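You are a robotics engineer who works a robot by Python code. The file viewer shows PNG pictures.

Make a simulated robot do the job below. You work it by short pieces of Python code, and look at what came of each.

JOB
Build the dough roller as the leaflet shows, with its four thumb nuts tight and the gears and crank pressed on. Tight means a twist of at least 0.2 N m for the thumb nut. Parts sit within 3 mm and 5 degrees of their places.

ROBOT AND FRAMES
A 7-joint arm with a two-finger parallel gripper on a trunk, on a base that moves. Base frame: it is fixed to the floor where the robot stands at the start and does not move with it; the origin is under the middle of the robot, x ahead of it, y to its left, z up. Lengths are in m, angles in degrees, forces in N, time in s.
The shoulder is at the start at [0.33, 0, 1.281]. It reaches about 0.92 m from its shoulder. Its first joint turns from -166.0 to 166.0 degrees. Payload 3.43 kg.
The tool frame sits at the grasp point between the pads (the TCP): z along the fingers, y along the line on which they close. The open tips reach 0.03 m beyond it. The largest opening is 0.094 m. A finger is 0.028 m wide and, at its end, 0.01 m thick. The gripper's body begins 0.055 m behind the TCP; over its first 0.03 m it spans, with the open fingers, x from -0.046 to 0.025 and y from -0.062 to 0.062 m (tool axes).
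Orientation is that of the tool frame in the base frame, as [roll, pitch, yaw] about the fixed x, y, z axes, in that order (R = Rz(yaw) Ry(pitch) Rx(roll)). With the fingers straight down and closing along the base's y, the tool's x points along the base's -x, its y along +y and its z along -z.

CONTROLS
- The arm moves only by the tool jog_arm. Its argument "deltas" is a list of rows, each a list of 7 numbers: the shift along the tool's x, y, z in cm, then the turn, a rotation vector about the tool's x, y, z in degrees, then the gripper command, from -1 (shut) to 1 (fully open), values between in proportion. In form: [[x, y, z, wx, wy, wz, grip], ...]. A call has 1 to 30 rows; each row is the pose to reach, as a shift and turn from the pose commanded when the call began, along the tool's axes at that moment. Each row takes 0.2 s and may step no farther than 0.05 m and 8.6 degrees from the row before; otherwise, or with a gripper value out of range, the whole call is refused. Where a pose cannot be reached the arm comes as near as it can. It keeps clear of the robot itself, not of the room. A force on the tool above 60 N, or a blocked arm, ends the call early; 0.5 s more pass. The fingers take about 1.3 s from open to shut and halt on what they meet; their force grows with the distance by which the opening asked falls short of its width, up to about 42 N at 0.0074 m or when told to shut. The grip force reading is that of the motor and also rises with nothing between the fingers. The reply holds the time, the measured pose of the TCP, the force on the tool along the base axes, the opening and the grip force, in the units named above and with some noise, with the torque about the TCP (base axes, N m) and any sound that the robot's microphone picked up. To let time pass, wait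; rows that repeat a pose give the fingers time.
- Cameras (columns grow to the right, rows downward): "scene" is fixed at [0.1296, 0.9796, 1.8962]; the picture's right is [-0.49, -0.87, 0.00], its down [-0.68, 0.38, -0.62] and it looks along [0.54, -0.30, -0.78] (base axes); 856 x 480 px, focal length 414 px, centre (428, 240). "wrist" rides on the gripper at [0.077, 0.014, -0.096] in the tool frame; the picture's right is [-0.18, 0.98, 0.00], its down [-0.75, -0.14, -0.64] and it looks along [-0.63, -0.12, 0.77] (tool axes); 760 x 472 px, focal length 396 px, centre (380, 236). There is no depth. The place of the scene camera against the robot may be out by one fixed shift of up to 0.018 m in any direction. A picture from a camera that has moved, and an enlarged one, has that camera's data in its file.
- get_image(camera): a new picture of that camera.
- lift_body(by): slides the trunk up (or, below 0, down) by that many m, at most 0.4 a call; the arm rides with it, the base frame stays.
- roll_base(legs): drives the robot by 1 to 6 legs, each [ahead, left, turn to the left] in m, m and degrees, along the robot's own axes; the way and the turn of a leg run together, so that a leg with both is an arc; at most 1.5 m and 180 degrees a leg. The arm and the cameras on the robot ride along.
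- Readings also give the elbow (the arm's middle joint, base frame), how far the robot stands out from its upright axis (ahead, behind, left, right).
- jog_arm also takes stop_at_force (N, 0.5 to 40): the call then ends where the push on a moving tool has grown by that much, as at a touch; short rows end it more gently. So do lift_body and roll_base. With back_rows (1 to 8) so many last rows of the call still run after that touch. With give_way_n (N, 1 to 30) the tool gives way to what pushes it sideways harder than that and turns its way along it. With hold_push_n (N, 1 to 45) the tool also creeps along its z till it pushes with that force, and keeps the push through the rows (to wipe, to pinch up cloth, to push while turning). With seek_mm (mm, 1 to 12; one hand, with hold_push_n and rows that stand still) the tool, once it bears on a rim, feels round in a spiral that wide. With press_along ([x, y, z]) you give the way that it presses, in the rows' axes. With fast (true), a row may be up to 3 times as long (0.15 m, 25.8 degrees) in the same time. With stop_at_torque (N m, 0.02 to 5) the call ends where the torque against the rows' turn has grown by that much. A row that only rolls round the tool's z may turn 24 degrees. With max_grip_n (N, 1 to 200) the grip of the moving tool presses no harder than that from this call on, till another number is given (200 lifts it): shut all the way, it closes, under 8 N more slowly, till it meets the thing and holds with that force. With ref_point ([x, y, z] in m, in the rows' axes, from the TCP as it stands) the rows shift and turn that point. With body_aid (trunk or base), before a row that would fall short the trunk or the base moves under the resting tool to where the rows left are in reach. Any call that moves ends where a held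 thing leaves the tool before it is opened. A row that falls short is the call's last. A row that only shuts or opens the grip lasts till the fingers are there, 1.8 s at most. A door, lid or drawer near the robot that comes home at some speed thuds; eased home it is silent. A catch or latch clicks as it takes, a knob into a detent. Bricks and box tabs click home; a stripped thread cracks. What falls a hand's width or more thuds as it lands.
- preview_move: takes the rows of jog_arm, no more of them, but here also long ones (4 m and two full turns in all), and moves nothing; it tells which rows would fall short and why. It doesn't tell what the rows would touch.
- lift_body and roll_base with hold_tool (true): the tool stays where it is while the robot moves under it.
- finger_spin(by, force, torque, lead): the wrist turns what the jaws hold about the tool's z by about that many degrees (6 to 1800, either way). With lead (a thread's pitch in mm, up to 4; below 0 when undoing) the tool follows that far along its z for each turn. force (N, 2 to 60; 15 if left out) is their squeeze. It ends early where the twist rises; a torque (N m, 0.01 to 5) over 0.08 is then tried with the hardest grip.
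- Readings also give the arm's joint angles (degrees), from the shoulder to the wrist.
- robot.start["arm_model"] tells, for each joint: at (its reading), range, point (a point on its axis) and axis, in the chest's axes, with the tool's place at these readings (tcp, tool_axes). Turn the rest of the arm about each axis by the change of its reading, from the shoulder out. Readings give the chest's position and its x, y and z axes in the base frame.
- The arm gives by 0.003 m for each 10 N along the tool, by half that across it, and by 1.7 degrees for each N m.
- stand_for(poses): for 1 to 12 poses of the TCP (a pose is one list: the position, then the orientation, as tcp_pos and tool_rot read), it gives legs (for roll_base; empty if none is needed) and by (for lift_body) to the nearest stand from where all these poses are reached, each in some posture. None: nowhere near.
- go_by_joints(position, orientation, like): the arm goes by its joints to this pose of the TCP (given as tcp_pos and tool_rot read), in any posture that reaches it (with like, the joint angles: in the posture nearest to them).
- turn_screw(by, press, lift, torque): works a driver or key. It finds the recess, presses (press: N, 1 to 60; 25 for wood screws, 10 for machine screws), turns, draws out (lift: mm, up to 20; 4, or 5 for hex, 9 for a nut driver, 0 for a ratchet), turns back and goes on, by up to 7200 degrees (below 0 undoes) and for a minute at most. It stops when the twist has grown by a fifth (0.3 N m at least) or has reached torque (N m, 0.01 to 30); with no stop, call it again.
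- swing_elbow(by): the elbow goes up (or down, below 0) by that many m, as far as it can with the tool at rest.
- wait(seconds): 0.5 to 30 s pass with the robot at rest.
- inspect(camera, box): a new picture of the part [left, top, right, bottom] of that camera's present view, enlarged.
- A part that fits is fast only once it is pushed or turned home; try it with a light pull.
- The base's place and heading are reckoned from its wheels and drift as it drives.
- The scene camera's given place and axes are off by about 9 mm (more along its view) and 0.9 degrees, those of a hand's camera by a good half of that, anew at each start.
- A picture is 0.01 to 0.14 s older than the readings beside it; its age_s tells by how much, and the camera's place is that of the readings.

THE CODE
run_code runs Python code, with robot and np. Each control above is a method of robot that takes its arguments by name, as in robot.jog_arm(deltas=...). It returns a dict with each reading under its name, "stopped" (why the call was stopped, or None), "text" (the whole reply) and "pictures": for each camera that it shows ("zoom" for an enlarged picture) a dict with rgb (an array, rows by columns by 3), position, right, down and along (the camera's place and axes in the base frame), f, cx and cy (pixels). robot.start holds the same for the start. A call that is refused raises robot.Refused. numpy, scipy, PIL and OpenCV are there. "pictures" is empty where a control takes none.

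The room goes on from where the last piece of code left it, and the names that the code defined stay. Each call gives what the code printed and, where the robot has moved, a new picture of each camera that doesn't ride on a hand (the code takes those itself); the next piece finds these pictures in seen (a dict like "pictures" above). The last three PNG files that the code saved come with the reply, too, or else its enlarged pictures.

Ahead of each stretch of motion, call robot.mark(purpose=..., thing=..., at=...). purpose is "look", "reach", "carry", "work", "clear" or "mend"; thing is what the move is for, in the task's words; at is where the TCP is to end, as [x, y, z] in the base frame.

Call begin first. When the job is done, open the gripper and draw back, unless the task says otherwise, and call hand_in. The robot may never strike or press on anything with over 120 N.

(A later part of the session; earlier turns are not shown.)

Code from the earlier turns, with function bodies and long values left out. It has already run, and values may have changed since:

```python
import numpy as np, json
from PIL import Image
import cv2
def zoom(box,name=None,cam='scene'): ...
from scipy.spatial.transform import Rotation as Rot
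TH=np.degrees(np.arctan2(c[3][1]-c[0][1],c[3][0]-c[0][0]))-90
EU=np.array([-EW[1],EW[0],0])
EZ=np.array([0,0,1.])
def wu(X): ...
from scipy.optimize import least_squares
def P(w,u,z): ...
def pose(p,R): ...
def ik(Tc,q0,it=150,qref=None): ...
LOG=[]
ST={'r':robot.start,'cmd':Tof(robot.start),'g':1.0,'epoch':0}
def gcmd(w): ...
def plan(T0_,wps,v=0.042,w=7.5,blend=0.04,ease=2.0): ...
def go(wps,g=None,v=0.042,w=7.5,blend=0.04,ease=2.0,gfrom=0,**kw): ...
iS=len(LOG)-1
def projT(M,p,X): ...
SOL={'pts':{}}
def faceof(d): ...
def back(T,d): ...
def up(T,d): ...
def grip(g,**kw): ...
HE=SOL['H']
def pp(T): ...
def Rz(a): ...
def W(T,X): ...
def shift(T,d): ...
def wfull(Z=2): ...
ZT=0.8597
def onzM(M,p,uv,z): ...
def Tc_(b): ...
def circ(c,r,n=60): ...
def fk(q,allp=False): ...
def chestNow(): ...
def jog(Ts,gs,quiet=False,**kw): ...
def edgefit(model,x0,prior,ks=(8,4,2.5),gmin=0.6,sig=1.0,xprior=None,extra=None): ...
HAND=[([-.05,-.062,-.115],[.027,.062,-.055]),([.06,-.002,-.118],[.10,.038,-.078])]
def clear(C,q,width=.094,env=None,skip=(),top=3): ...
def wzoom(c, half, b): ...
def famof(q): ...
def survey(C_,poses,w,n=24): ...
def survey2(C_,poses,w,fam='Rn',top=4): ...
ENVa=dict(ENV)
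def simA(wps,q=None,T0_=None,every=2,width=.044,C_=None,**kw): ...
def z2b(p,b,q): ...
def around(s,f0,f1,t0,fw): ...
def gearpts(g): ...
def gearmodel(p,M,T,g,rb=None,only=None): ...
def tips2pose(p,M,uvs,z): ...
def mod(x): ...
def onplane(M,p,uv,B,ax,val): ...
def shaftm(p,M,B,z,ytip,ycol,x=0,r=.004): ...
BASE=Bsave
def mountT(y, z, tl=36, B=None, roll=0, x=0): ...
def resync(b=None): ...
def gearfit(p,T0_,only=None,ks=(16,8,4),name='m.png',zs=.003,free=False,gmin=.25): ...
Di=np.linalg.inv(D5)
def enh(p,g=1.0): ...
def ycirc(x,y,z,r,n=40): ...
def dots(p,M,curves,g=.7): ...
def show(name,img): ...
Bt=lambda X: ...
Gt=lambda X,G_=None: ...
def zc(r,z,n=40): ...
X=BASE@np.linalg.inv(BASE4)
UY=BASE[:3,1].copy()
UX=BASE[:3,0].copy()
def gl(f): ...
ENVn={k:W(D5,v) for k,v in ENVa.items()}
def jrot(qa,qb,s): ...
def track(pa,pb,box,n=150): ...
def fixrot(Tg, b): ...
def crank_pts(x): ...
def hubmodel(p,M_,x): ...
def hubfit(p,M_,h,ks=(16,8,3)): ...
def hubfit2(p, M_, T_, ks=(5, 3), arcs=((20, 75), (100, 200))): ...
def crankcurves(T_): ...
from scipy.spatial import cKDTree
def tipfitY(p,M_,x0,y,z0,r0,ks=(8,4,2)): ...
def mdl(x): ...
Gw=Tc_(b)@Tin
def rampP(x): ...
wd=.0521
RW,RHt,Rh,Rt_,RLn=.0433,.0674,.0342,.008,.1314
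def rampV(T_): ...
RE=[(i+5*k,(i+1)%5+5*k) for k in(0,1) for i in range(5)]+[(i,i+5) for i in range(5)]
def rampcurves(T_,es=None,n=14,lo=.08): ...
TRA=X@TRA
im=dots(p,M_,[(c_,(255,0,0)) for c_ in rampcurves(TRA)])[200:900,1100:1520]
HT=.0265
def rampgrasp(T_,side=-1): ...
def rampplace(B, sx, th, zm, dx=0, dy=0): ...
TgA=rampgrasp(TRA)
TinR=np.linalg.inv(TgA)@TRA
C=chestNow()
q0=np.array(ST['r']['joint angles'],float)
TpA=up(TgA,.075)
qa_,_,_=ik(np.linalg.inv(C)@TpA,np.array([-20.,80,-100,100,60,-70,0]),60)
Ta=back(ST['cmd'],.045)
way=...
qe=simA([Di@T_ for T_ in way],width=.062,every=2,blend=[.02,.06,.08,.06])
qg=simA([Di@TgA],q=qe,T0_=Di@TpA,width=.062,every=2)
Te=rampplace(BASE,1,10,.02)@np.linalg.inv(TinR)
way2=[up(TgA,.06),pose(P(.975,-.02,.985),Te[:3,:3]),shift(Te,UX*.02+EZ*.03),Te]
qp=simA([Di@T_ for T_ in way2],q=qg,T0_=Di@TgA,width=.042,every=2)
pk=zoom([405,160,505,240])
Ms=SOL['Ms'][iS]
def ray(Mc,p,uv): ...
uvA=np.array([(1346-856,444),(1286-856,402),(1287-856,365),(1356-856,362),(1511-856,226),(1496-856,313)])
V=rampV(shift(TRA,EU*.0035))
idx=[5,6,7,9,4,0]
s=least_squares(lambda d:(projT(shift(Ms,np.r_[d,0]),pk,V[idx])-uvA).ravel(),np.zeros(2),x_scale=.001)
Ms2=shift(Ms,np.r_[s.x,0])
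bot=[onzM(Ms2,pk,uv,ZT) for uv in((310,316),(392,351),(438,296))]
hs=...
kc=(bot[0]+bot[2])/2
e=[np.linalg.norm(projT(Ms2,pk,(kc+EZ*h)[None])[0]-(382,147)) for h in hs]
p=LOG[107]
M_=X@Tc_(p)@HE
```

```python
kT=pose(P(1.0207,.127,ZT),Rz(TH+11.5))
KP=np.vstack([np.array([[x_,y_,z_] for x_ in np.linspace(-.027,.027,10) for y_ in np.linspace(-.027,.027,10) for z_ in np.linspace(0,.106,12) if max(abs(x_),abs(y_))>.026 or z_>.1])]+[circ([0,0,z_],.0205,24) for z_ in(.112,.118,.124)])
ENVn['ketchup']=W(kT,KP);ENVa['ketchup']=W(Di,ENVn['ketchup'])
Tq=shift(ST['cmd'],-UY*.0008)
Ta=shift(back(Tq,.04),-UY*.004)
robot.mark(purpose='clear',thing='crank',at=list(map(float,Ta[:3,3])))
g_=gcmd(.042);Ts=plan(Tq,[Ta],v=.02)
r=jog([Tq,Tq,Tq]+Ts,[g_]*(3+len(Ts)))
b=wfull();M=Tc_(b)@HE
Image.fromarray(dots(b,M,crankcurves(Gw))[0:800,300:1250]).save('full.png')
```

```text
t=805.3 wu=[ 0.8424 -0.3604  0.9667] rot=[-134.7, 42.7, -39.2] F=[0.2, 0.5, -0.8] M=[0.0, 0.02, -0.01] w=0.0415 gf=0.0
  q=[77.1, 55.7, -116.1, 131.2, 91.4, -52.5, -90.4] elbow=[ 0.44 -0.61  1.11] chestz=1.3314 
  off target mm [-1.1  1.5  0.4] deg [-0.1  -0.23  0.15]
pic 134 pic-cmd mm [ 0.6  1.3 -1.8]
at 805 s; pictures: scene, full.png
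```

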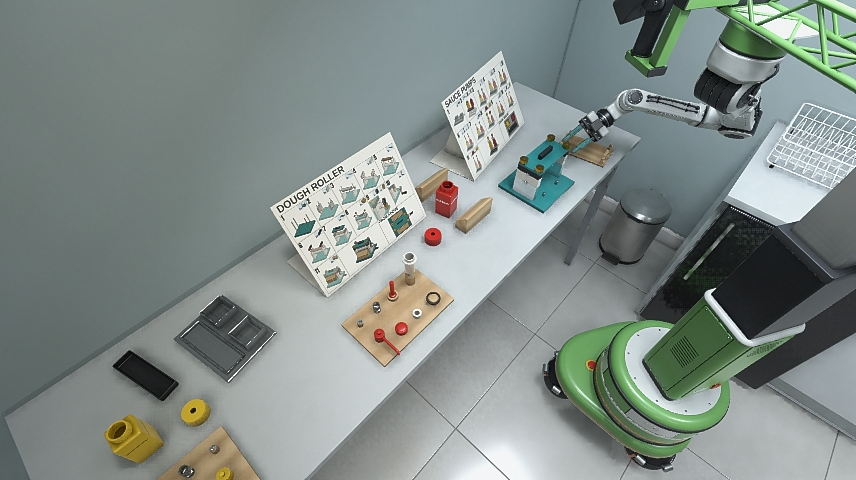

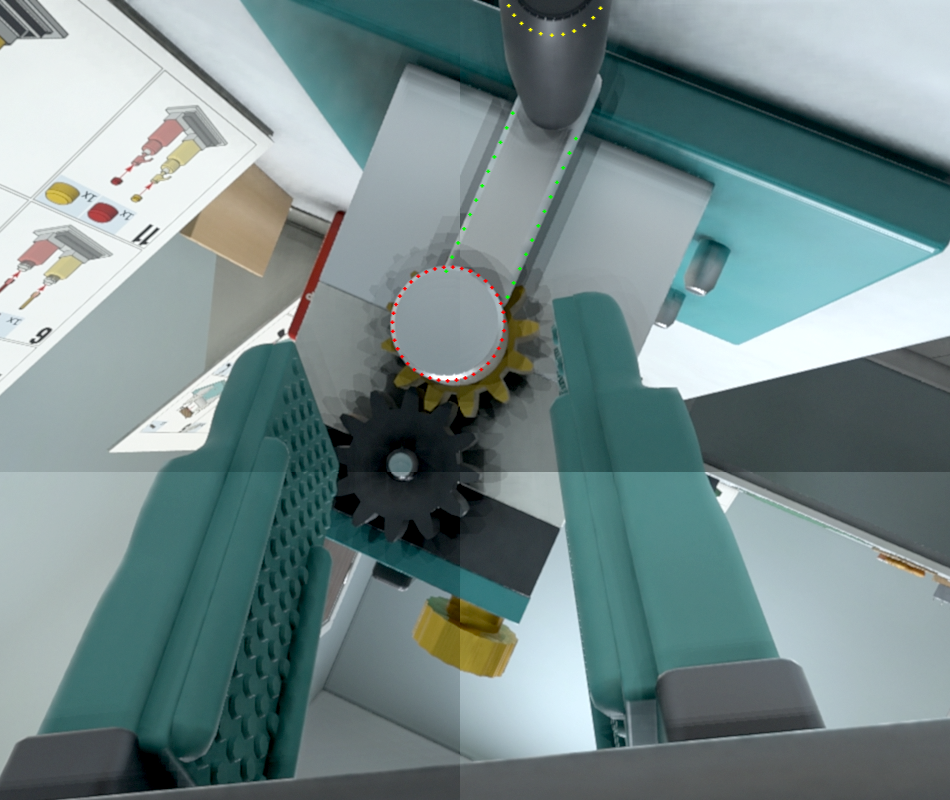

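```python
TRA=shift(TRA,EU*.003)
def rampgrasp(T_,side=-1,yg=0): return T_@pose([RW/2,yg,HT+.03],np.array([[0,side,0],[side,0,0],[0,0,-1.]]).T)
TgA=rampgrasp(TRA,yg=-.008);TpA=up(TgA,.068)
q0=np.array(ST['r']['joint angles'],float)
way=[pose(P(.865,-.35,1.085),jrot(q0,qa_,.12)),pose(P(.925,-.17,1.122),jrot(q0,qa_,.5)),pose(P(.925,.05,1.10),TgA[:3,:3]),TpA]
qe=simA([Di@T_ for T_ in way],width=.062,every=4,blend=[.06,.08,.06])
qg=simA([Di@TgA],q=qe,T0_=Di@TpA,width=.062,every=2);print([x for x in clear(C,qg,.062,env=ENVn,top=12) if x[2]!='rampA'][:3])
robot.mark(purpose='reach',thing='wooden ramp',at=list(map(float,TgA[:3,3])))
r=go(way,g=gcmd(.062),blend=[.06,.08,.06],ease=2.5)
b=wfull();M=Tc_(b)@HE
Image.fromarray(dots(b,M,[(c_,(255,0,0)) for c_ in rampcurves(TRA)],.9)).save('full.png')
```

```text
[ 0.86  -0.359  0.977] [  76.   57. -114.  132.   92.  -54.  -88.]  [(0.058, 'finger', 'asm'), (0.059, 'cam', 'rack')]
[ 0.898 -0.291  1.097] [ 46.  72. -93. 138.  95. -64. -47.]  [(0.044, 'finger', 'asm'), (0.059, 'finger', 'asm')]
[ 0.934 -0.13   1.117] [  7.  85. -89. 124.  97. -73. -14.]  [(0.07, 'finger', 'asm'), (0.082, 'finger', 'asm')]
[0.934 0.035 1.093] [-27.  92. -97. 105.  90. -81.  10.]  [(0.108, 'finger', 'ketchup'), (0.119, 'finger', 'asm')]
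[0.937 0.092 0.984] [ -39.   83. -105.   89.   83.  -75.    8.]  [(0.021, 'finger', 'ketchup'), (0.03, 'finger', 'rampA')]
worst 0.021
[0.937 0.092 0.976] [ -40.   82. -105.   89.   82.  -75.    8.]  [(0.021, 'finger', 'ketchup'), (0.022, 'finger', 'rampA')]
[0.937 0.092 0.925] [ -41.   78. -108.   84.   79.  -71.    7.]  [(0.008, 'finger', 'rampA'), (0.008, 'finger', 'rampA')]
[0.937 0.092 0.916] [ -41.   77. -108.   83.   79.  -71.    7.]  [(0.005, 'body', 'ketchup'), (0.008, 'finger', 'rampA')]
worst 0.005
[(0.005, 'body', 'ketchup'), (0.021, 'finger', 'ketchup'), (0.059, 'wrist', 'ketchup')]
t=809.5 wu=[0.9302 0.0895 0.9839] rot=[180.0, 0.1, -73.1] F=[-1.0, -0.4, 0.2] M=[-0.01, 0.01, 0.0] w=0.0617 gf=0.1
  q=[-39.4, 82.2, -104.0, 89.1, 82.1, -75.9, 8.3] elbow=[ 0.87 -0.24  1.27] chestz=1.3314 
  off target mm [-0.3  1.5  0.4] deg [-0.02  0.04  0.14]
pic 135 pic-cmd mm [ 1.1  1.3 -0.5]
at 810 s; pictures: scene, full.png
```

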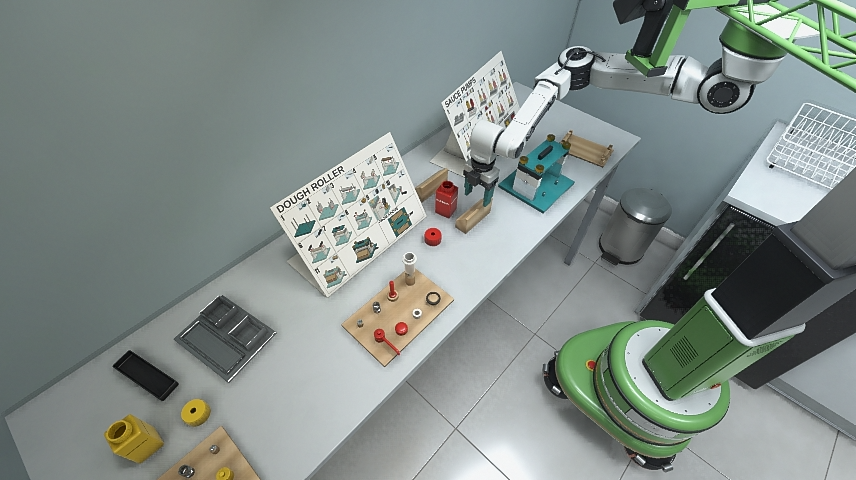

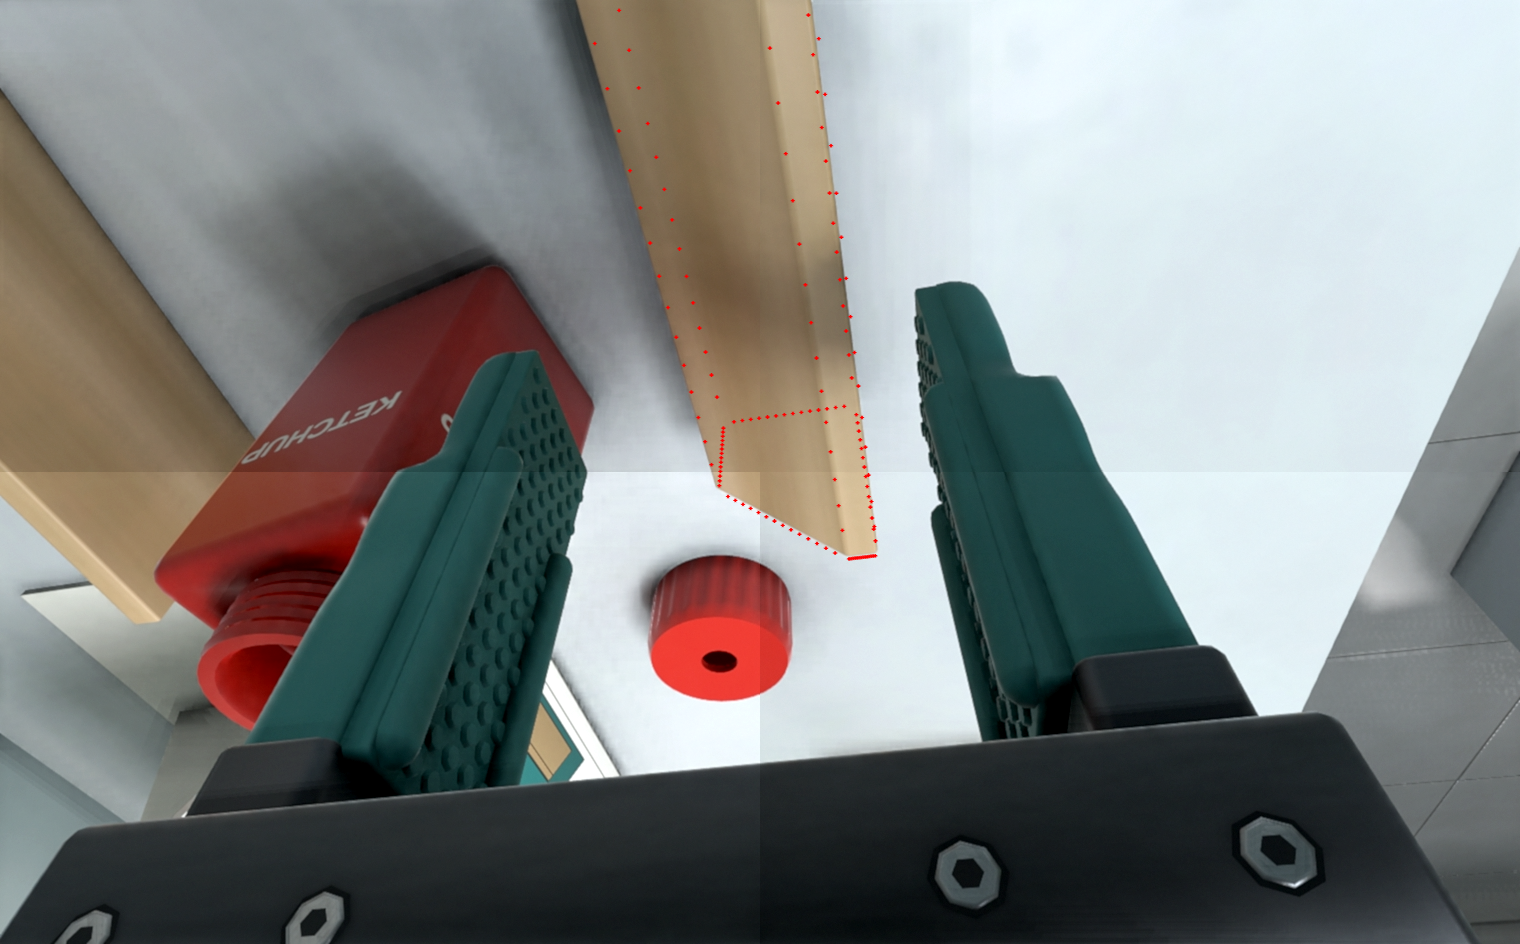

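```python
def rampfit(p,M_,T_,es=(7,8,12,13,14),free=(1,1,0,0,0,1),ks=(12,6,3),far=None,lo=.06):
    pr=np.array([.003,.003,.002,.02,.02,.02])*np.where(free,1,1e-4)
    def Tf(x): return T_@pose([RW/2,0,.035],np.eye(3))@pose(x[:3],Rot.from_rotvec(x[3:]).as_matrix())@pose([-RW/2,0,-.035],np.eye(3))
    def mdl(x):
        out=[]
        for k,c_ in zip(sorted(es),rampcurves(Tf(x),es,n=40,lo=lo)): out.append((p,M_,c_ if k>=10 else c_[::3]))
        return out
    x_,sd=edgefit(mdl,np.zeros(6),pr,ks=ks,gmin=.5,sig=1.5);print('ramp moved',(x_[:3]*1000).round(2),np.degrees(x_[3:]).round(2),'sd',(sd[:3]*1000).round(2));return Tf(x_)
TRA1=rampfit(b,M,TRA);print(wu(TRA1[:3,3]),faceof(TRA1[:3,0]));bA1=b
kc_=[(W(kT,circ([0,0,.124],.0205,30)),(0,255,0))]+[(W(kT,np.array([[sx*.027,sy*.027,z_] for z_ in np.linspace(0,.106,12)])),(0,255,255)) for sx in(1,-1) for sy in(1,-1)]
Image.fromarray(dots(b,M,[(c_,(255,0,0)) for c_ in rampcurves(TRA1,(7,8,12,13,14))]+kc_,.9)[:800,:1000]).save('full.png')
```

```text
edgefit n 144 median |res| 0.57 >2px 0
ramp moved [ 0.41 -0.99  0.  ] [-0.   -0.    0.33] sd [0.05 0.14 0.  ]
[0.9083 0.0953 0.8593] -0.4238160046332513
at 810 s; pictures: full.png
```

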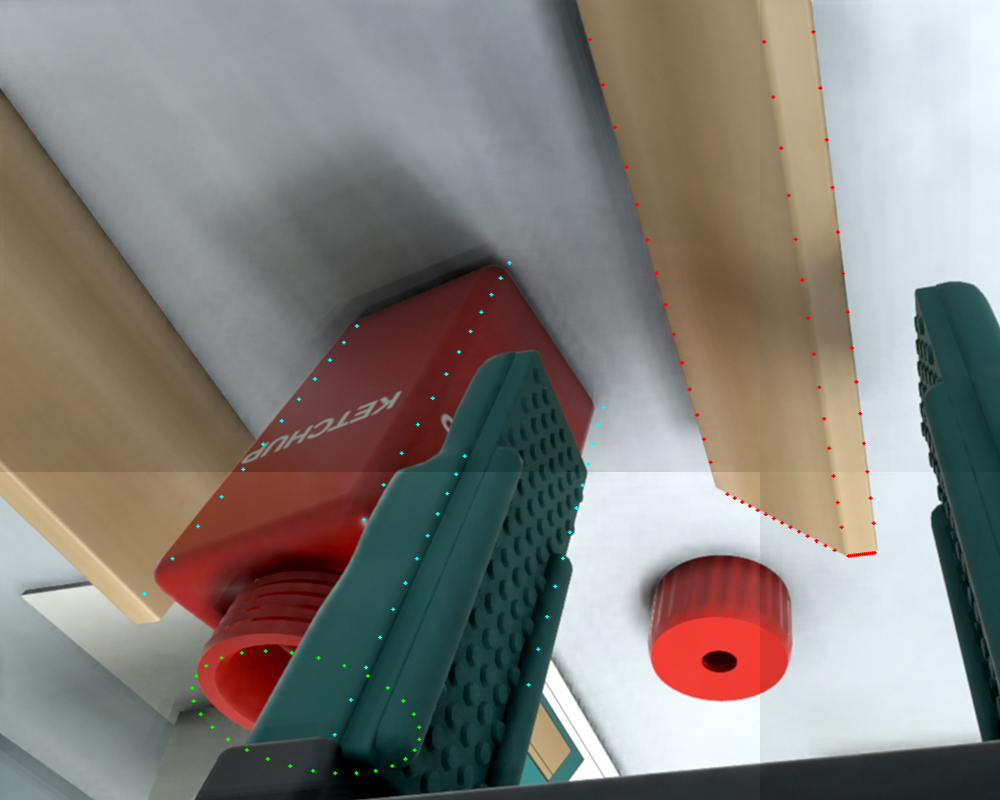

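```python
TgA=rampgrasp(TRA1,yg=-.007)
r=go([TgA],v=.025,ease=2.5,stop_at_force=4)
b=wfull();M=Tc_(b)@HE;bA2=b
TRA2=rampfit(b,M,TRA1);print(wu(TRA2[:3,3]),faceof(TRA2[:3,0]),pp(np.linalg.inv(Tc_(b))@TRA2))
Image.fromarray(dots(b,M,[(c_,(255,0,0)) for c_ in rampcurves(TRA2,(7,8,12,13,14))],.9)).save('full.png')
```

```text
t=812.8 wu=[0.9296 0.0901 0.916 ] rot=[180.0, 0.1, -73.0] F=[-1.1, 0.3, 0.5] M=[0.02, 0.0, 0.0] w=0.0617 gf=0.0
  q=[-41.7, 76.8, -108.3, 82.8, 78.4, -70.5, 6.5] elbow=[ 0.86 -0.23  1.24] chestz=1.3319 
  off target mm [-1.3  2.1  0.5] deg [-0.02  0.04 -0.1 ]
pic 136 pic-cmd mm [0.2 0.7 0.8]
edgefit n 95 median |res| 0.65 >2px 6
ramp moved [0.44 0.09 0.  ] [ 0.   -0.   -0.42] sd [0.04 0.41 0.  ]
[0.9087 0.0956 0.8593] -0.8421829605207252 (array([-7.24, 21.28, 56.47]), array([-179.97,   -0.06,  -89.68]))
at 813 s; pictures: scene, full.png
```

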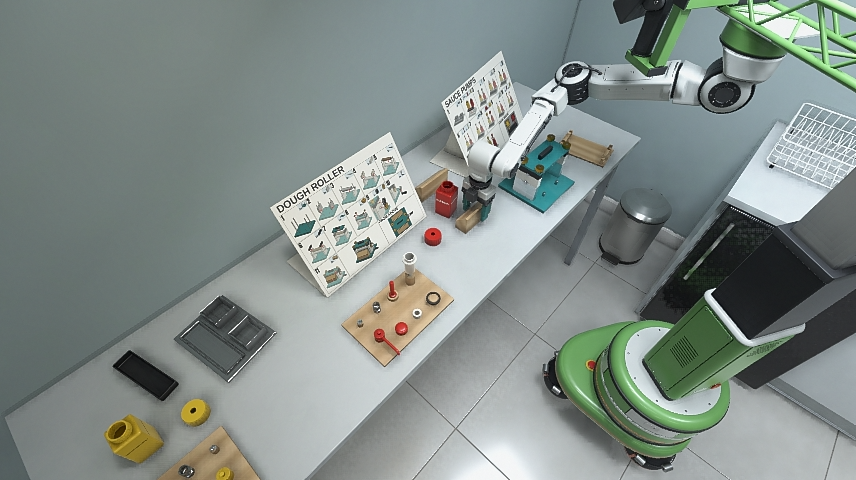

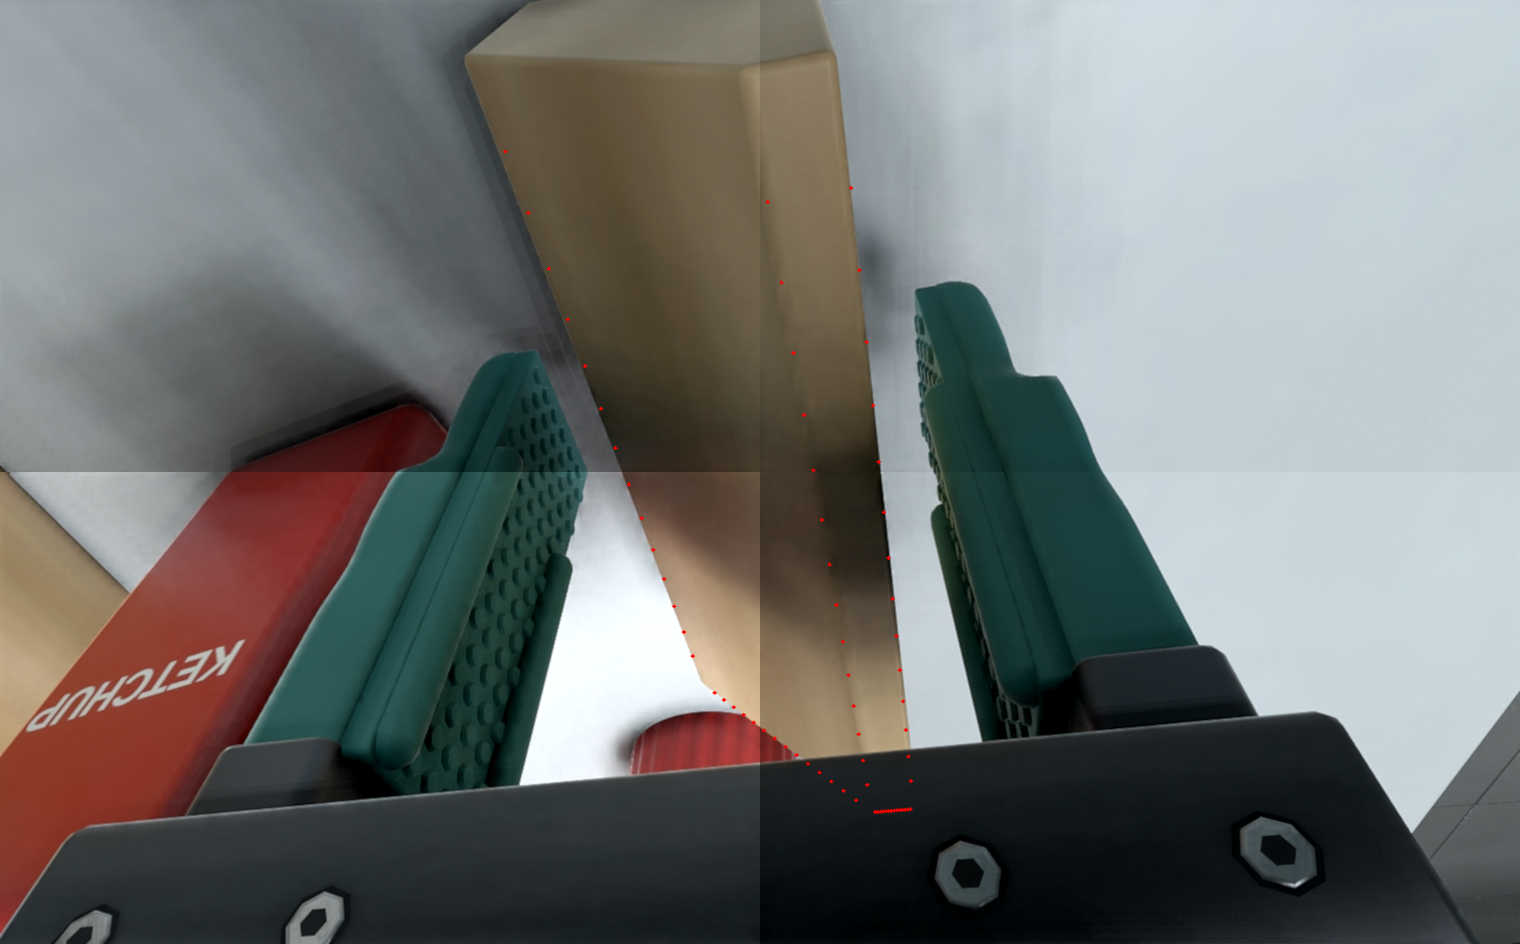

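```python
r=grip(-1)
b=wfull();M=Tc_(b)@HE;bA3=b
def rampV2(T_,g):
    rw,H,h,t,L=g;return W(T_,np.array([[x_,s*L/2,z_] for s in(-1,1) for x_,z_ in((0,0),(rw,0),(rw,h),(t,H),(0,H))]))
def seg(V,k,lo,hi,n): a,c_=RE[k];return V[a]+(V[c_]-V[a])*np.linspace(lo,hi,n)[:,None]
E135=[(7,.1,.9,12),(8,.2,.8,5),(12,.3,.97,30),(14,.25,.97,30)]
E136=[(1,.4,.9,10),(2,.08,.92,20),(3,.2,.8,8),(4,.05,.3,8),(7,.05,.35,8),(12,.02,.97,40),(14,.02,.7,30)]
def mdl(x):
    T_=TRA2@pose([x[0],x[1],0],Rz(np.degrees(x[2])));V=rampV2(T_,x[3:8])
    M1=shift(Tc_(bA1)@HE,x[8:11]);M2=Tc_(bA2)@HE
    return [(bA1,M1,seg(V,*e)) for e in E135]+[(bA2,M2,seg(V,*e)) for e in E136]
x_,sd=edgefit(mdl,np.r_[0,0,0,RW,RHt,Rh,Rt_,RLn,0,0,0],[.003,.003,.02,.001,.001,.001,.0005,.001,.0006,.0006,.0006],ks=(14,7,3),gmin=.4,sig=1.5)
print((x_*1000).round(2),(sd*1000).round(2))
md=mdl(x_)
Image.fromarray(np.hstack([dots(bA2,md[-1][1],[(m_[2],(255,0,0)) for m_ in md if m_[0] is bA2],.9)[:800,400:1000],b['rgb'][:800,400:1000]])).save('full.png')
```

```text
t=814.1 wu=[0.93   0.0884 0.9159] rot=[-179.6, 0.1, -73.0] F=[0.9, -0.3, 1.1] M=[-0.03, -0.14, -0.01] w=0.0446 gf=40.9
  q=[-41.6, 76.8, -108.3, 83.0, 78.0, -70.6, 6.7] elbow=[ 0.86 -0.23  1.24] chestz=1.3319 ['mean force: [0.43, 0.03, 0.55]']
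  off target mm [-0.9  0.4  0.3] deg [ 0.09 -0.34 -0.1 ]
pic 137 pic-cmd mm [1.2 1.6 1.1]
edgefit n 197 median |res| 0.18 >2px 4
[ -0.14  -1.57   6.67  43.99  70.01  34.31   8.37 131.09   0.33   0.58   0.44] [0.04 0.51 0.71 0.28 0.54 0.67 0.28 0.82 0.19 0.63 0.56]
at 814 s; pictures: scene, full.png
```

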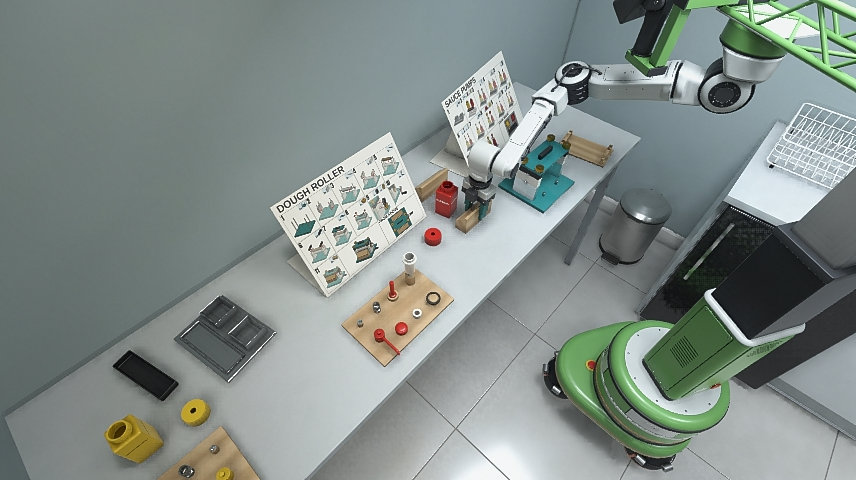

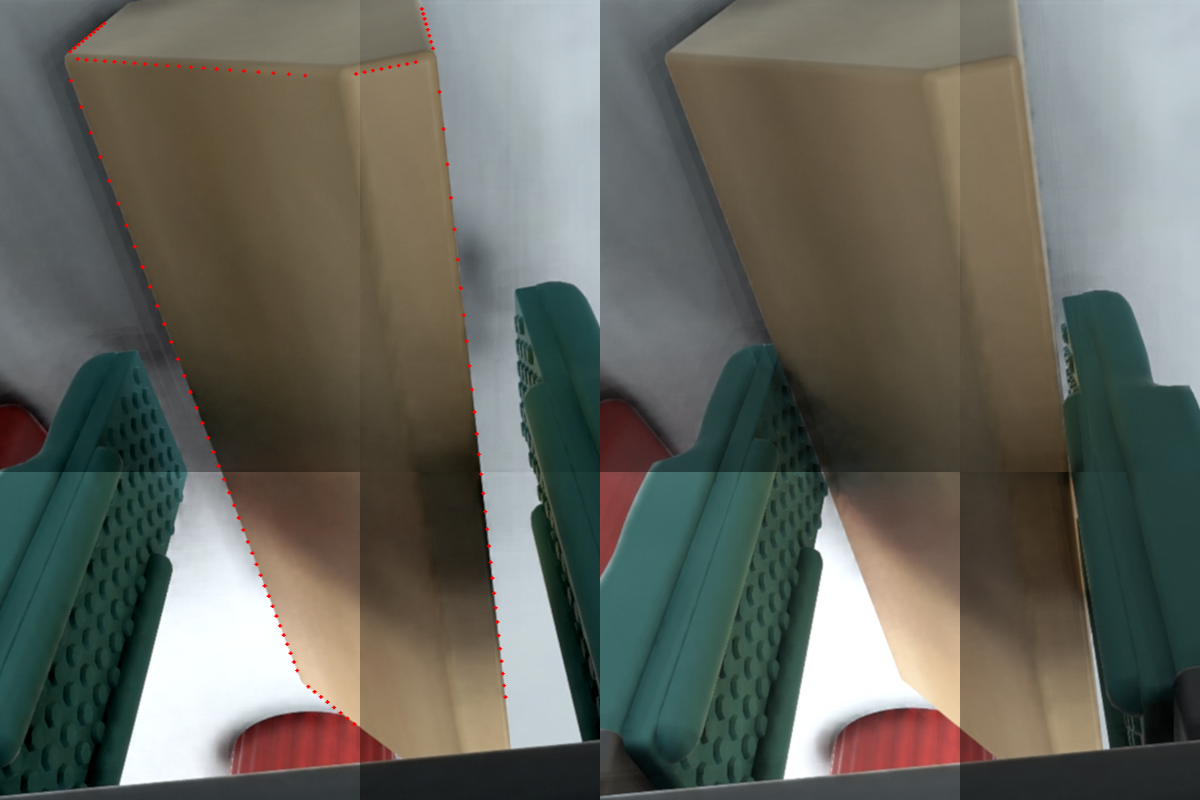

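```python
GR=x_[3:8].copy();TRA2=TRA2@pose([x_[0],x_[1],0],Rz(np.degrees(x_[2])))
RW,RHt,Rh,Rt_,RLn=GR
def rampfit2(p,M_,T_,E=E136,pr=(.002,.001,.0005,.01,.08,.02),ks=(16,8,3)):
    def Tf(x): return T_@pose([RW/2,0,.04],np.eye(3))@pose(x[:3],Rot.from_rotvec(x[3:]).as_matrix())@pose([-RW/2,0,-.04],np.eye(3))
    mdl=lambda x:[(p,M_,seg(rampV2(Tf(x),GR),*e)) for e in E]
    x,sd=edgefit(mdl,np.zeros(6),pr,ks=ks,gmin=.4,sig=1.5);print('ramp moved',(x[:3]*1000).round(2),np.degrees(x[3:]).round(2),'sd',(sd[:3]*1000).round(2),np.degrees(sd[3:]).round(2));return Tf(x),[(m_[2],(255,0,0)) for m_ in mdl(x)]
EH=[(1,.4,.9,10),(2,.08,.92,20),(3,.2,.8,8),(4,.05,.3,8),(7,.05,.35,8),(12,.02,.97,40),(14,.02,.22,20)]
TinR0=np.linalg.inv(Tc_(bA2))@TRA2;print(pp(TinR0))
T_=Tc_(b)@TinR0@pose([RW,0,Rh],Rot.from_euler('y',2.5,degrees=True).as_matrix())@pose([-RW,0,-Rh],np.eye(3))
TRA3,cv=rampfit2(b,M,T_,EH);TinR=np.linalg.inv(Tc_(b))@TRA3;print(pp(TinR))
i1=dots(b,M,cv,.9)[:800,400:1000]
robot.mark(purpose='carry',thing='wooden ramp',at=list(map(float,Te[:3,3])))
r=go([shift(ST['cmd'],EZ*.045-EU*.004)],v=.03,ease=2)
b=wfull();M=Tc_(b)@HE
TRA4,cv=rampfit2(b,M,Tc_(b)@TinR,EH);TinR=np.linalg.inv(Tc_(b))@TRA4;print(pp(TinR))
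Image.fromarray(np.hstack([i1,dots(b,M,cv,.9)[:800,400:1000]])).save('full.png')
```

```text
(array([-5.67, 21.43, 56.47]), array([-179.97,   -0.06,  -90.06]))
edgefit n 113 median |res| 0.38 >2px 1
ramp moved [ 0.21 -0.41 -1.49] [ 0.5  -0.94  0.1 ] sd [0.14 0.12 0.39] [0.1  0.19 0.07]
(array([-5.57, 22.1 , 56.4 ]), array([-179.47,   -1.62,  -90.16]))
t=815.4 wu=[0.9303 0.0849 0.9613] rot=[-179.9, -0.1, -72.8] F=[-0.6, -0.4, -1.8] M=[0.02, 0.0, -0.01] w=0.0438 gf=38.2
  q=[-39.5, 80.5, -105.9, 87.8, 80.5, -73.9, 7.8] elbow=[ 0.87 -0.24  1.26] chestz=1.3345 
  off target mm [-0.6  1.   0.8] deg [-0.19 -0.11  0.1 ]
pic 138 pic-cmd mm [0.7 1.4 0.8]
edgefit n 112 median |res| 0.36 >2px 0
ramp moved [-0.83 -0.01  0.03] [-0.25  0.08 -0.24] sd [0.1  0.1  0.31] [0.09 0.17 0.07]
(array([-5.48, 22.98, 56.31]), array([-179.73,   -1.7 ,  -89.93]))
at 815 s; pictures: scene, full.png
```

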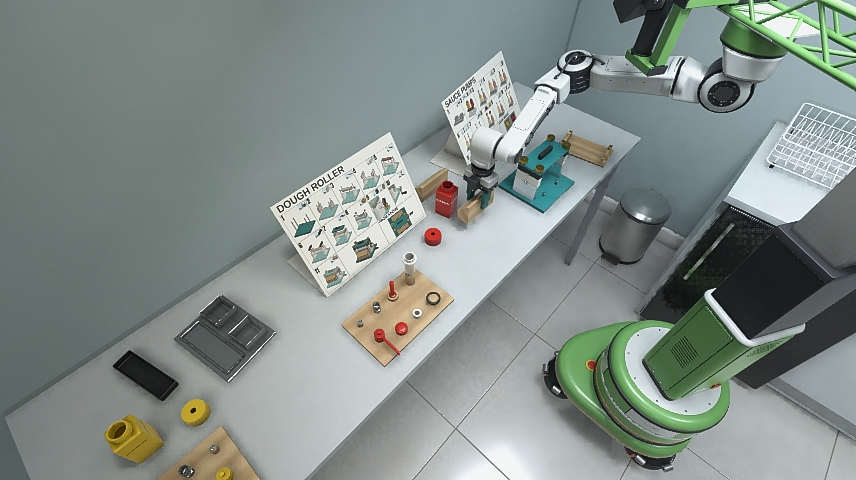

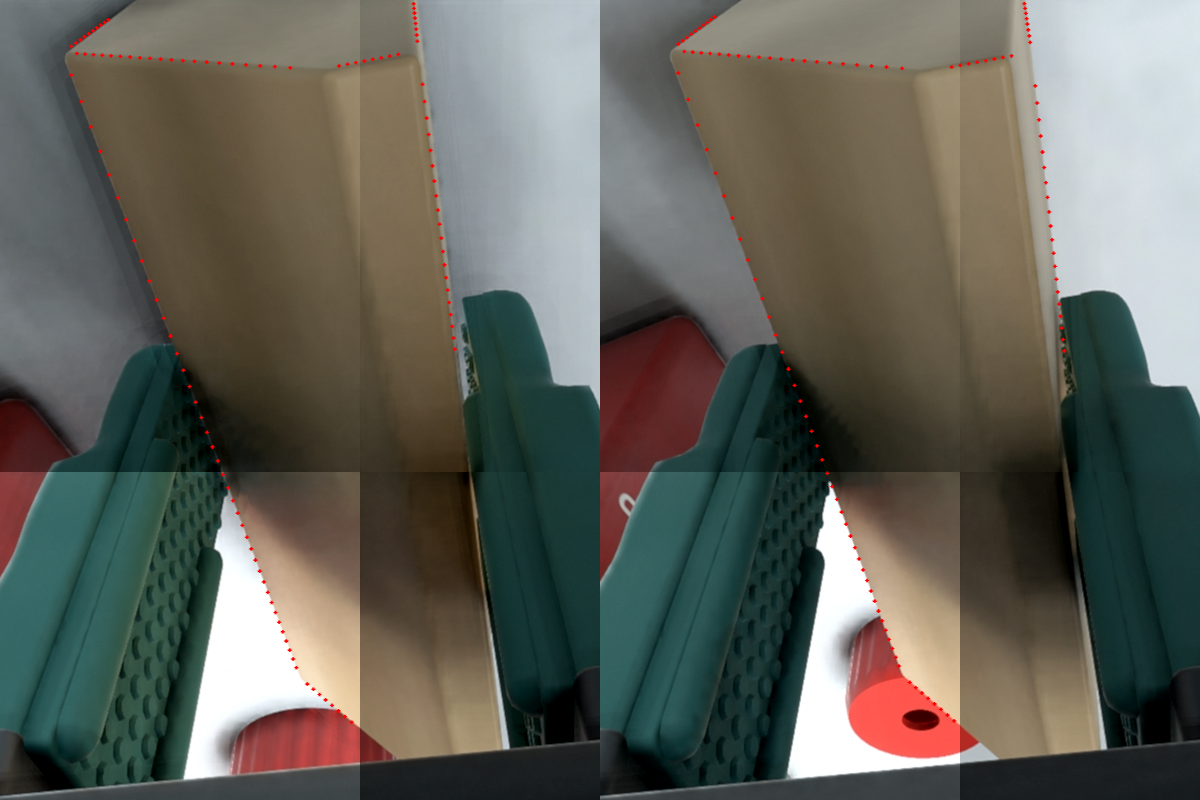

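```python
pZ=wzoom((740,150),150,b)
T_=Tc_(b)@TinR0@pose([RW,0,Rh],Rot.from_euler('y',4.5,degrees=True).as_matrix())@pose([-RW,0,-Rh],np.eye(3))
Image.fromarray(np.hstack([enh(pZ,.9),dots(pZ,M,[(c_,(255,0,0)) for c_ in rampcurves(T_,(1,2,3,4,10,12,13,14),n=40,lo=.01)],.9)])).save('ul.png')
print(robot.get_image(camera='wrist')['text'][:600])
```

```text
Traceback (most recent call last):
  File "code258", line 1, in <module>
    pZ=wzoom((740,150),150,b)
  File "code91", line 3, in wzoom
    p=dict(zoom([c[0]/2-half*760/472,c[1]/2-half,c[0]/2+half*760/472,c[1]/2+half],cam='wrist'));p['T']=b['T'];p['cmd']=b['cmd'];return p
           ~~~~^^^^^^^^^^^^^^^^^^^^^^^^^^^^^^^^^^^^^^^^^^^^^^^^^^^^^^^^^^^^^^^^^^^^^^^^^^^^^^^
  File "code2", line 3, in zoom
    r=robot.inspect(camera=cam,box=box); p=r['pictures']['zoom']
Refused: -75.0 is not a number from 0 to 472
at 815 s; pictures: none, as the robot has not moved
```

```python
def wbox(box,b):
    p=dict(zoom(box,cam='wrist'));p['T']=b['T'];p['cmd']=b['cmd'];return p
pZ=wbox([220,0,461,150],b)
T_=Tc_(b)@TinR0@pose([RW,0,Rh],Rot.from_euler('y',4.5,degrees=True).as_matrix())@pose([-RW,0,-Rh],np.eye(3))
Image.fromarray(np.hstack([enh(pZ,.9),dots(pZ,M,[(c_,(255,0,0)) for c_ in rampcurves(T_,(1,2,3,4,10,12,13,14),n=40,lo=.01)],.9)])).save('ul.png')
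print(robot.get_image(camera='wrist')['text'][:600])
```

```text
taken
at 815 s; pictures: ul.png
```

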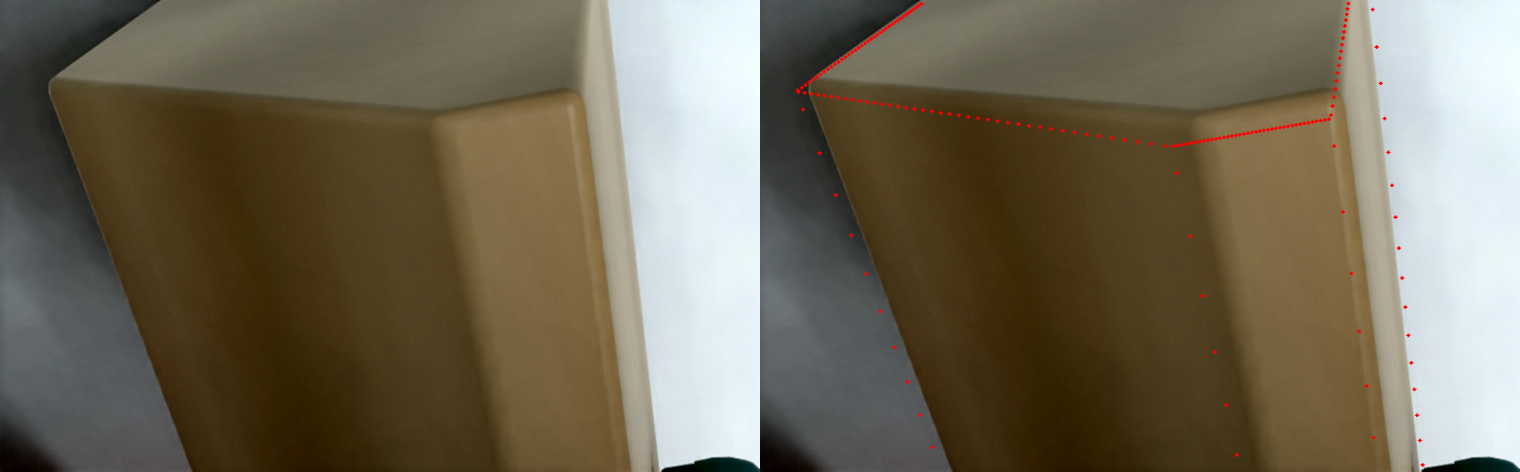

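```python
p107=LOG[107];M107=X@Tc_(p107)@HE
uv107=np.array([(232,147),(110,408),(167,533),(358,443),(386,381),(1098,396),(1445,684),(1411,736),(1080,787)])/3+[960,440]-1/3;i107=[0,1,2,3,4,5,9,8,7]
def unpack(x):
    g=x[3:8];T_=TRA2@pose([x[0],x[1],0],Rz(np.degrees(x[2])))
    Th_=Tc_(b)@np.linalg.inv(Tc_(bA2))@T_@pose([g[0],0,g[2]],np.eye(3))@pose(x[11:14],Rot.from_rotvec(x[14:17]).as_matrix())@pose([-g[0],0,-g[2]],np.eye(3))
    return g,T_,Th_,shift(Tc_(bA1)@HE,x[8:11]),Tc_(bA2)@HE,M107@pose(x[17:20],Rot.from_rotvec(x[20:23]).as_matrix())
def mdl(x):
    g,T_,Th_,M1,M2,M7=unpack(x);V=rampV2(T_,g);Vh=rampV2(Th_,g)
    return [(bA1,M1,seg(V,*e)) for e in[(7,.1,.9,12),(8,.2,.8,5),(12,.3,.97,20),(14,.7,.97,10)]]+[(bA2,M2,seg(V,*e)) for e in[(1,.4,.9,10),(4,.05,.3,8),(7,.05,.35,8),(12,.02,.97,30),(14,.02,.7,20)]]+\
      [(b,M,seg(Vh,*e)) for e in[(7,.05,.35,8),(12,.3,.97,20)]]+[(pZ,M,seg(Vh,*e)) for e in[(1,.45,.9,10),(12,.02,.2,15),(10,.1,.4,15)]]
def extra(x):
    g,T_,Th_,M1,M2,M7=unpack(x);V=rampV2(T_,g);Vh=rampV2(Th_,g)
    return np.r_[(projT(M2,bA2,V[[2,3,4]])-[(465,55),(742,67),(835,51)]).ravel()/1.5,(projT(M,pZ,Vh[[2,3,4]])-[(47,79),(437,110),(583,87)]).ravel()/2.,(projT(M7,p107,V[i107])-uv107).ravel()/.8]
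x0=np.r_[0,.001,0,.044,.068,.034,.008,.131,0,0,0,-.0005,0,0,0,.07,0,np.zeros(6)]
pr=[.003,.003,.02,.001,.002,.001,.0005,.001,.0006,.0006,.0006,.002,.0005,.001,.005,.05,.01,.004,.004,.002,.005,.005,.005]
x1=least_squares(lambda x:np.r_[extra(x),(x-x0)/pr],x0,x_scale=pr).x
x_,sd=edgefit(mdl,x1,pr,ks=(14,7,3),gmin=.4,sig=1.5,xprior=x0,extra=extra)
print((x_*1000).round(2),(sd*1000).round(2),extra(x_).round(1))
g,T_,Th_,M1,M2,M7=unpack(x_);print(pp(np.linalg.inv(Tc_(b))@Th_))
Vh=rampV2(Th_,g)
Image.fromarray(np.hstack([dots(pZ,M,[(seg(Vh,k,.01,.99,40),(255,0,0)) for k in(1,2,3,4,10,12,13,14)],.9),cv2.resize(dots(b,M,[(seg(Vh,k,.01,.99,20),(255,0,0)) for k in(1,2,3,4,7,10,12,13,14)],.9)[:800,400:1100],(413,472))])).save('ul.png')
```

```text
edgefit n 220 median |res| 0.17 >2px 2
[ -0.05   0.3    0.2   43.94  68.37  34.47   7.93 131.91   0.46   0.19   0.13  -0.13  -0.08  -2.06   3.14  62.59   0.34  -0.4    1.82  -2.08   0.89  -0.65
  -3.94] [0.05 0.32 0.92 0.18 0.36 0.43 0.11 0.52 0.14 0.44 0.43 0.09 0.07 0.23 1.67 1.72 1.49 1.01 1.31 1.31 3.68 3.33 2.42] [-2.2  1.2 -0.2  1.8 -0.5  0.3 -1.2  1.3  0.4  1.5 -0.2 -0.2 -0.8 -0.1  0.5 -0.2 -0.2  0.9 -0.1 -0.5  0.4  1.3  0.4 -0.5  2.2 -0.3 -0.3  0.2 -1.2  0.2]
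(array([-5.97, 23.68, 55.72]), array([-179.79,   -3.65,  -90.1 ]))
at 815 s; pictures: ul.png
```

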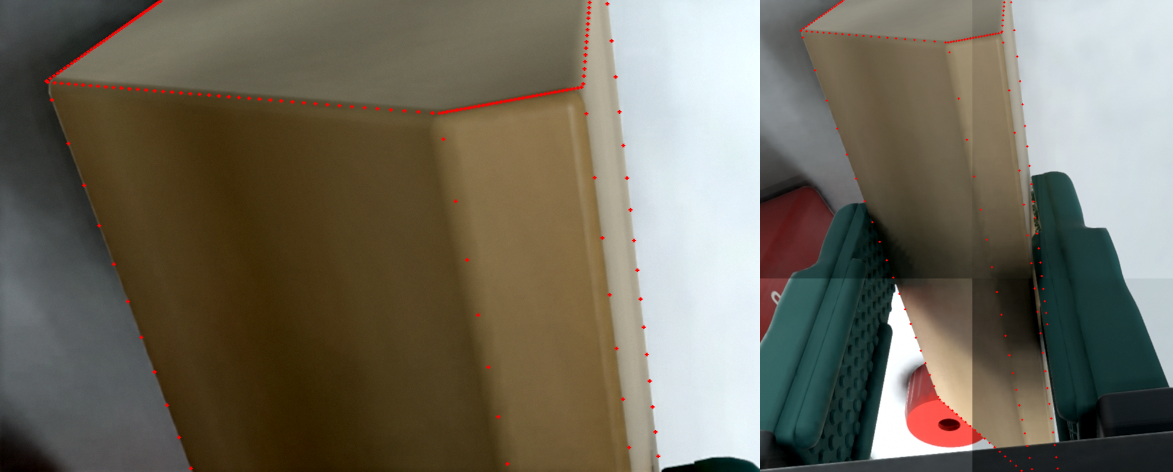

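```python
GR=np.array([.044,.0682,.0343,.008,.132]);RW,RHt,Rh,Rt_,RLn=GR
TinR=np.linalg.inv(Tc_(b))@Th_;bA4=b
XH=.0086
def rampplace(B,sx,th,zm,dx=0,dy=0):
    return B@pose([0,0,0],Rz(0 if sx>0 else 180))@pose([.0521+dx,dy,zm],Rot.from_euler('y',th,degrees=True).as_matrix())@pose([-XH,0,0],np.eye(3))
def platecl(Tt_,B,sx,w):
    # plate's outer corners in the tool frame against the inner finger, knuckle and body
    Xp=W(np.linalg.inv(Tt_)@B,np.array([[sx*.0419,0,z_] for z_ in np.linspace(.1126,.1198,5)]));yy=np.abs(Xp[:,1]);zz=Xp[:,2]
    def bx(ymax,zlo,zhi): return np.min(np.hypot(np.maximum(0,yy-ymax),np.maximum(0,np.maximum(zlo-zz,zz-zhi))))
    return np.round(np.array([bx(w/2+.015,-.055,.003),bx(w/2+.0167,-.06,-.05),bx(.062,-.1,-.055)])*1000,1)
for th in(11,12,13,14):
    print(th,[(platecl(rampplace(BASE,1,th,z_)@np.linalg.inv(TinR),BASE,1,w_)) for z_,w_ in((.019,.0438),(.015,.0438),(.009,.0438),(.009,.0485))],'outer edge z at s=6',round((.009-(RW-XH)*np.sin(np.radians(th)))*1000,1))
# pin shape
p=LOG[134];Image.fromarray(cv2.resize(enh(dict(rgb=p['rgb'][220:340,940:1050]),.8),None,fx=7,fy=7,interpolation=cv2.INTER_CUBIC)).save('ul.png')
M_=Tc_(p)@HE;print(np.linalg.norm(W(BASE,np.array([-.052,-.04,.01]))-M_[:3,3]))
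```

```text
11 [array([ 0.3,  7.6, 12.6]), array([0.8, 3.6, 8.6]), array([1.6, 0.6, 2.7]), array([0. , 0. , 2.7])] outer edge z at s=6 2.2
12 [array([ 1.9,  8.1, 13. ]), array([2.5, 4.4, 9.1]), array([3.3, 2.4, 3.1]), array([1. , 0.1, 3.1])] outer edge z at s=6 1.6
13 [array([ 3.5,  9. , 13.5]), array([4.1, 5.8, 9.5]), array([5.1, 4.3, 3.6]), array([2.8, 2. , 3.6])] outer edge z at s=6 1.0
14 [array([ 5.1, 10.1, 13.9]), array([ 5.8,  7.3, 10. ]), array([6.9, 6.2, 4.1]), array([4.5, 3.9, 4.1])] outer edge z at s=6 0.4
0.2627666045720297
at 815 s; pictures: ul.png
```

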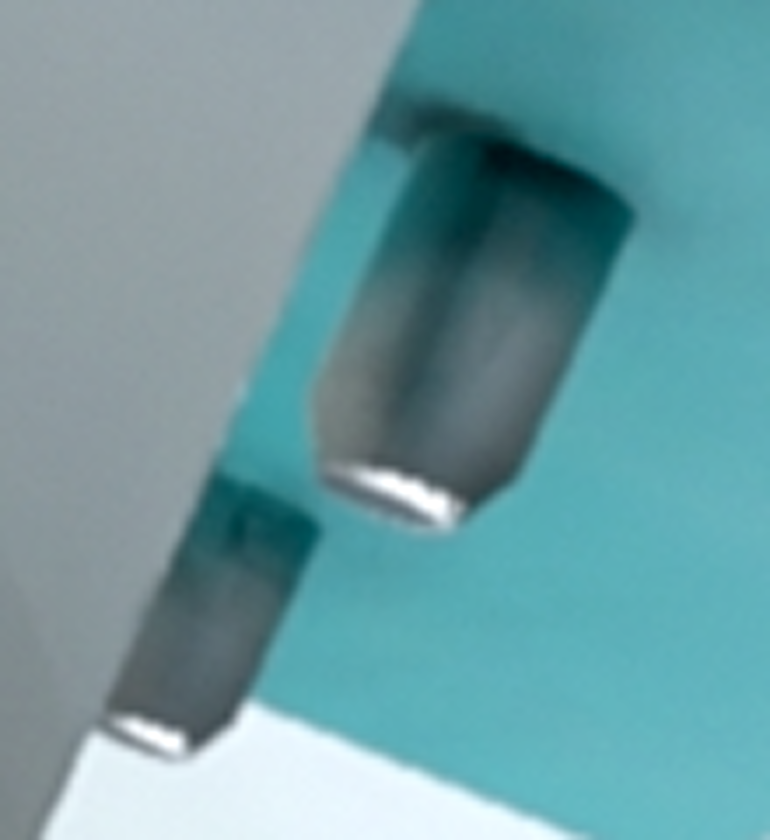

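```python
THR=13
Te=rampplace(BASE,1,THR,.019)@np.linalg.inv(TinR)
Tl=shift(Te,UX*.024+EZ*.018);print(wu(Te[:3,3]),wu(Tl[:3,3]))
way=[pose(P(.945,.03,.985),ST['cmd'][:3,:3]),pose(P(.968,-.08,.985),Te[:3,:3]),Tl]
qp=simA([Di@T_ for T_ in way],width=.044,every=2,blend=[.04,.05])
RP=np.vstack(rampcurves(np.eye(4),n=20,lo=0))
for T_ in plan(ST['cmd'],way,blend=[.04,.05]):
    Xc=W(T_@TinR,RP);print(wu(T_[:3,3]).round(3),'low',round(Xc[:,2].min()-ZT,3),[(round(cKDTree(ENVn[k]).query(Xc)[0].min(),3),k) for k in('ketchup','asm','leafS')])
robot.mark(purpose='carry',thing='wooden ramp',at=list(map(float,Te[:3,3])))
r=go(way,blend=[.04,.05],v=.035,ease=2.5)
b=wfull();M=Tc_(b)@HE
Vh=rampV2(Tc_(b)@TinR,GR)
def pincurves(B,sx): return [(W(B,circ([sx*.0521,y_,z_],r_,24)),(0,255,0)) for y_ in(-.04,.04) for z_,r_ in((.0148,.0033),)]
def platecurves(B,sx): return [(W(B,np.array([[sx*.0419,y_,.1198] for y_ in np.linspace(-.089,.089,40)])),(255,255,0)),(W(B,np.array([[sx*.095,y_,0] for y_ in np.linspace(-.1,.1,40)])),(0,255,255))]
Image.fromarray(dots(b,M,[(seg(Vh,k,.01,.99,20),(255,0,0)) for k in(1,2,3,4,7,10,12,14)]+pincurves(BASE,1)+platecurves(BASE,1),.9)).save('full.png')
```

```text
[ 0.9388 -0.1902  0.9502] [ 0.9628 -0.1908  0.9682]
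[0.94  0.079 0.965] [ -38.   81. -106.   90.   81.  -74.    8.]  [(0.01, 'finger', 'rampA'), (0.011, 'finger', 'rampA')]
[0.958 0.014 0.985] [ -28.   83. -106.   97.   83.  -75.    5.]  [(0.031, 'finger', 'rampA'), (0.035, 'finger', 'rampA')]
[ 0.974 -0.066  0.984] [ -17.   83. -106.  100.   88.  -76.   -4.]  [(0.019, 'finger', 'asm'), (0.031, 'body', 'asm')]
[ 0.976 -0.146  0.975] [  -7.   84. -108.  106.   88.  -76.   -9.]  [(0.019, 'finger', 'asm'), (0.023, 'body', 'asm')]
[ 0.975 -0.186  0.969] [  -1.   84. -110.  108.   87.  -75.  -11.]  [(0.017, 'finger', 'asm'), (0.032, 'body', 'asm')]
worst 0.01
[0.932 0.075 0.965] low 0.046 [(np.float64(0.034), 'ketchup'), (np.float64(0.11), 'asm'), (np.float64(0.12), 'leafS')]
[0.94  0.048 0.976] low 0.058 [(np.float64(0.032), 'ketchup'), (np.float64(0.083), 'asm'), (np.float64(0.107), 'leafS')]
[0.949 0.009 0.984] low 0.065 [(np.float64(0.032), 'ketchup'), (np.float64(0.047), 'asm'), (np.float64(0.096), 'leafS')]
[ 0.958 -0.03   0.985] low 0.065 [(np.float64(0.058), 'ketchup'), (np.float64(0.022), 'asm'), (np.float64(0.092), 'leafS')]
[ 0.964 -0.07   0.984] low 0.063 [(np.float64(0.095), 'ketchup'), (np.float64(0.026), 'asm'), (np.float64(0.087), 'leafS')]
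[ 0.966 -0.111  0.98 ] low 0.059 [(np.float64(0.135), 'ketchup'), (np.float64(0.029), 'asm'), (np.float64(0.083), 'leafS')]
[ 0.965 -0.151  0.974] low 0.054 [(np.float64(0.175), 'ketchup'), (np.float64(0.03), 'asm'), (np.float64(0.084), 'leafS')]
[ 0.963 -0.181  0.97 ] low 0.049 [(np.float64(0.205), 'ketchup'), (np.float64(0.028), 'asm'), (np.float64(0.087), 'leafS')]
[ 0.963 -0.191  0.968] low 0.047 [(np.float64(0.215), 'ketchup'), (np.float64(0.027), 'asm'), (np.float64(0.088), 'leafS')]
t=817.8 wu=[ 0.9641 -0.1905  0.9684] rot=[170.9, -0.3, -73.6] F=[1.1, -0.6, -2.2] M=[-0.01, 0.01, 0.02] w=0.0438 gf=38.3
  q=[-1.5, 84.1, -109.6, 108.6, 87.0, -75.4, -11.0] elbow=[ 0.84 -0.48  1.28] chestz=1.3325 
  off target mm [0.2 0.5 0.6] deg [-0.11 -0.24  0.4 ]
pic 139 pic-cmd mm [0.7 0.8 1.3]
at 818 s; pictures: scene, full.png
```

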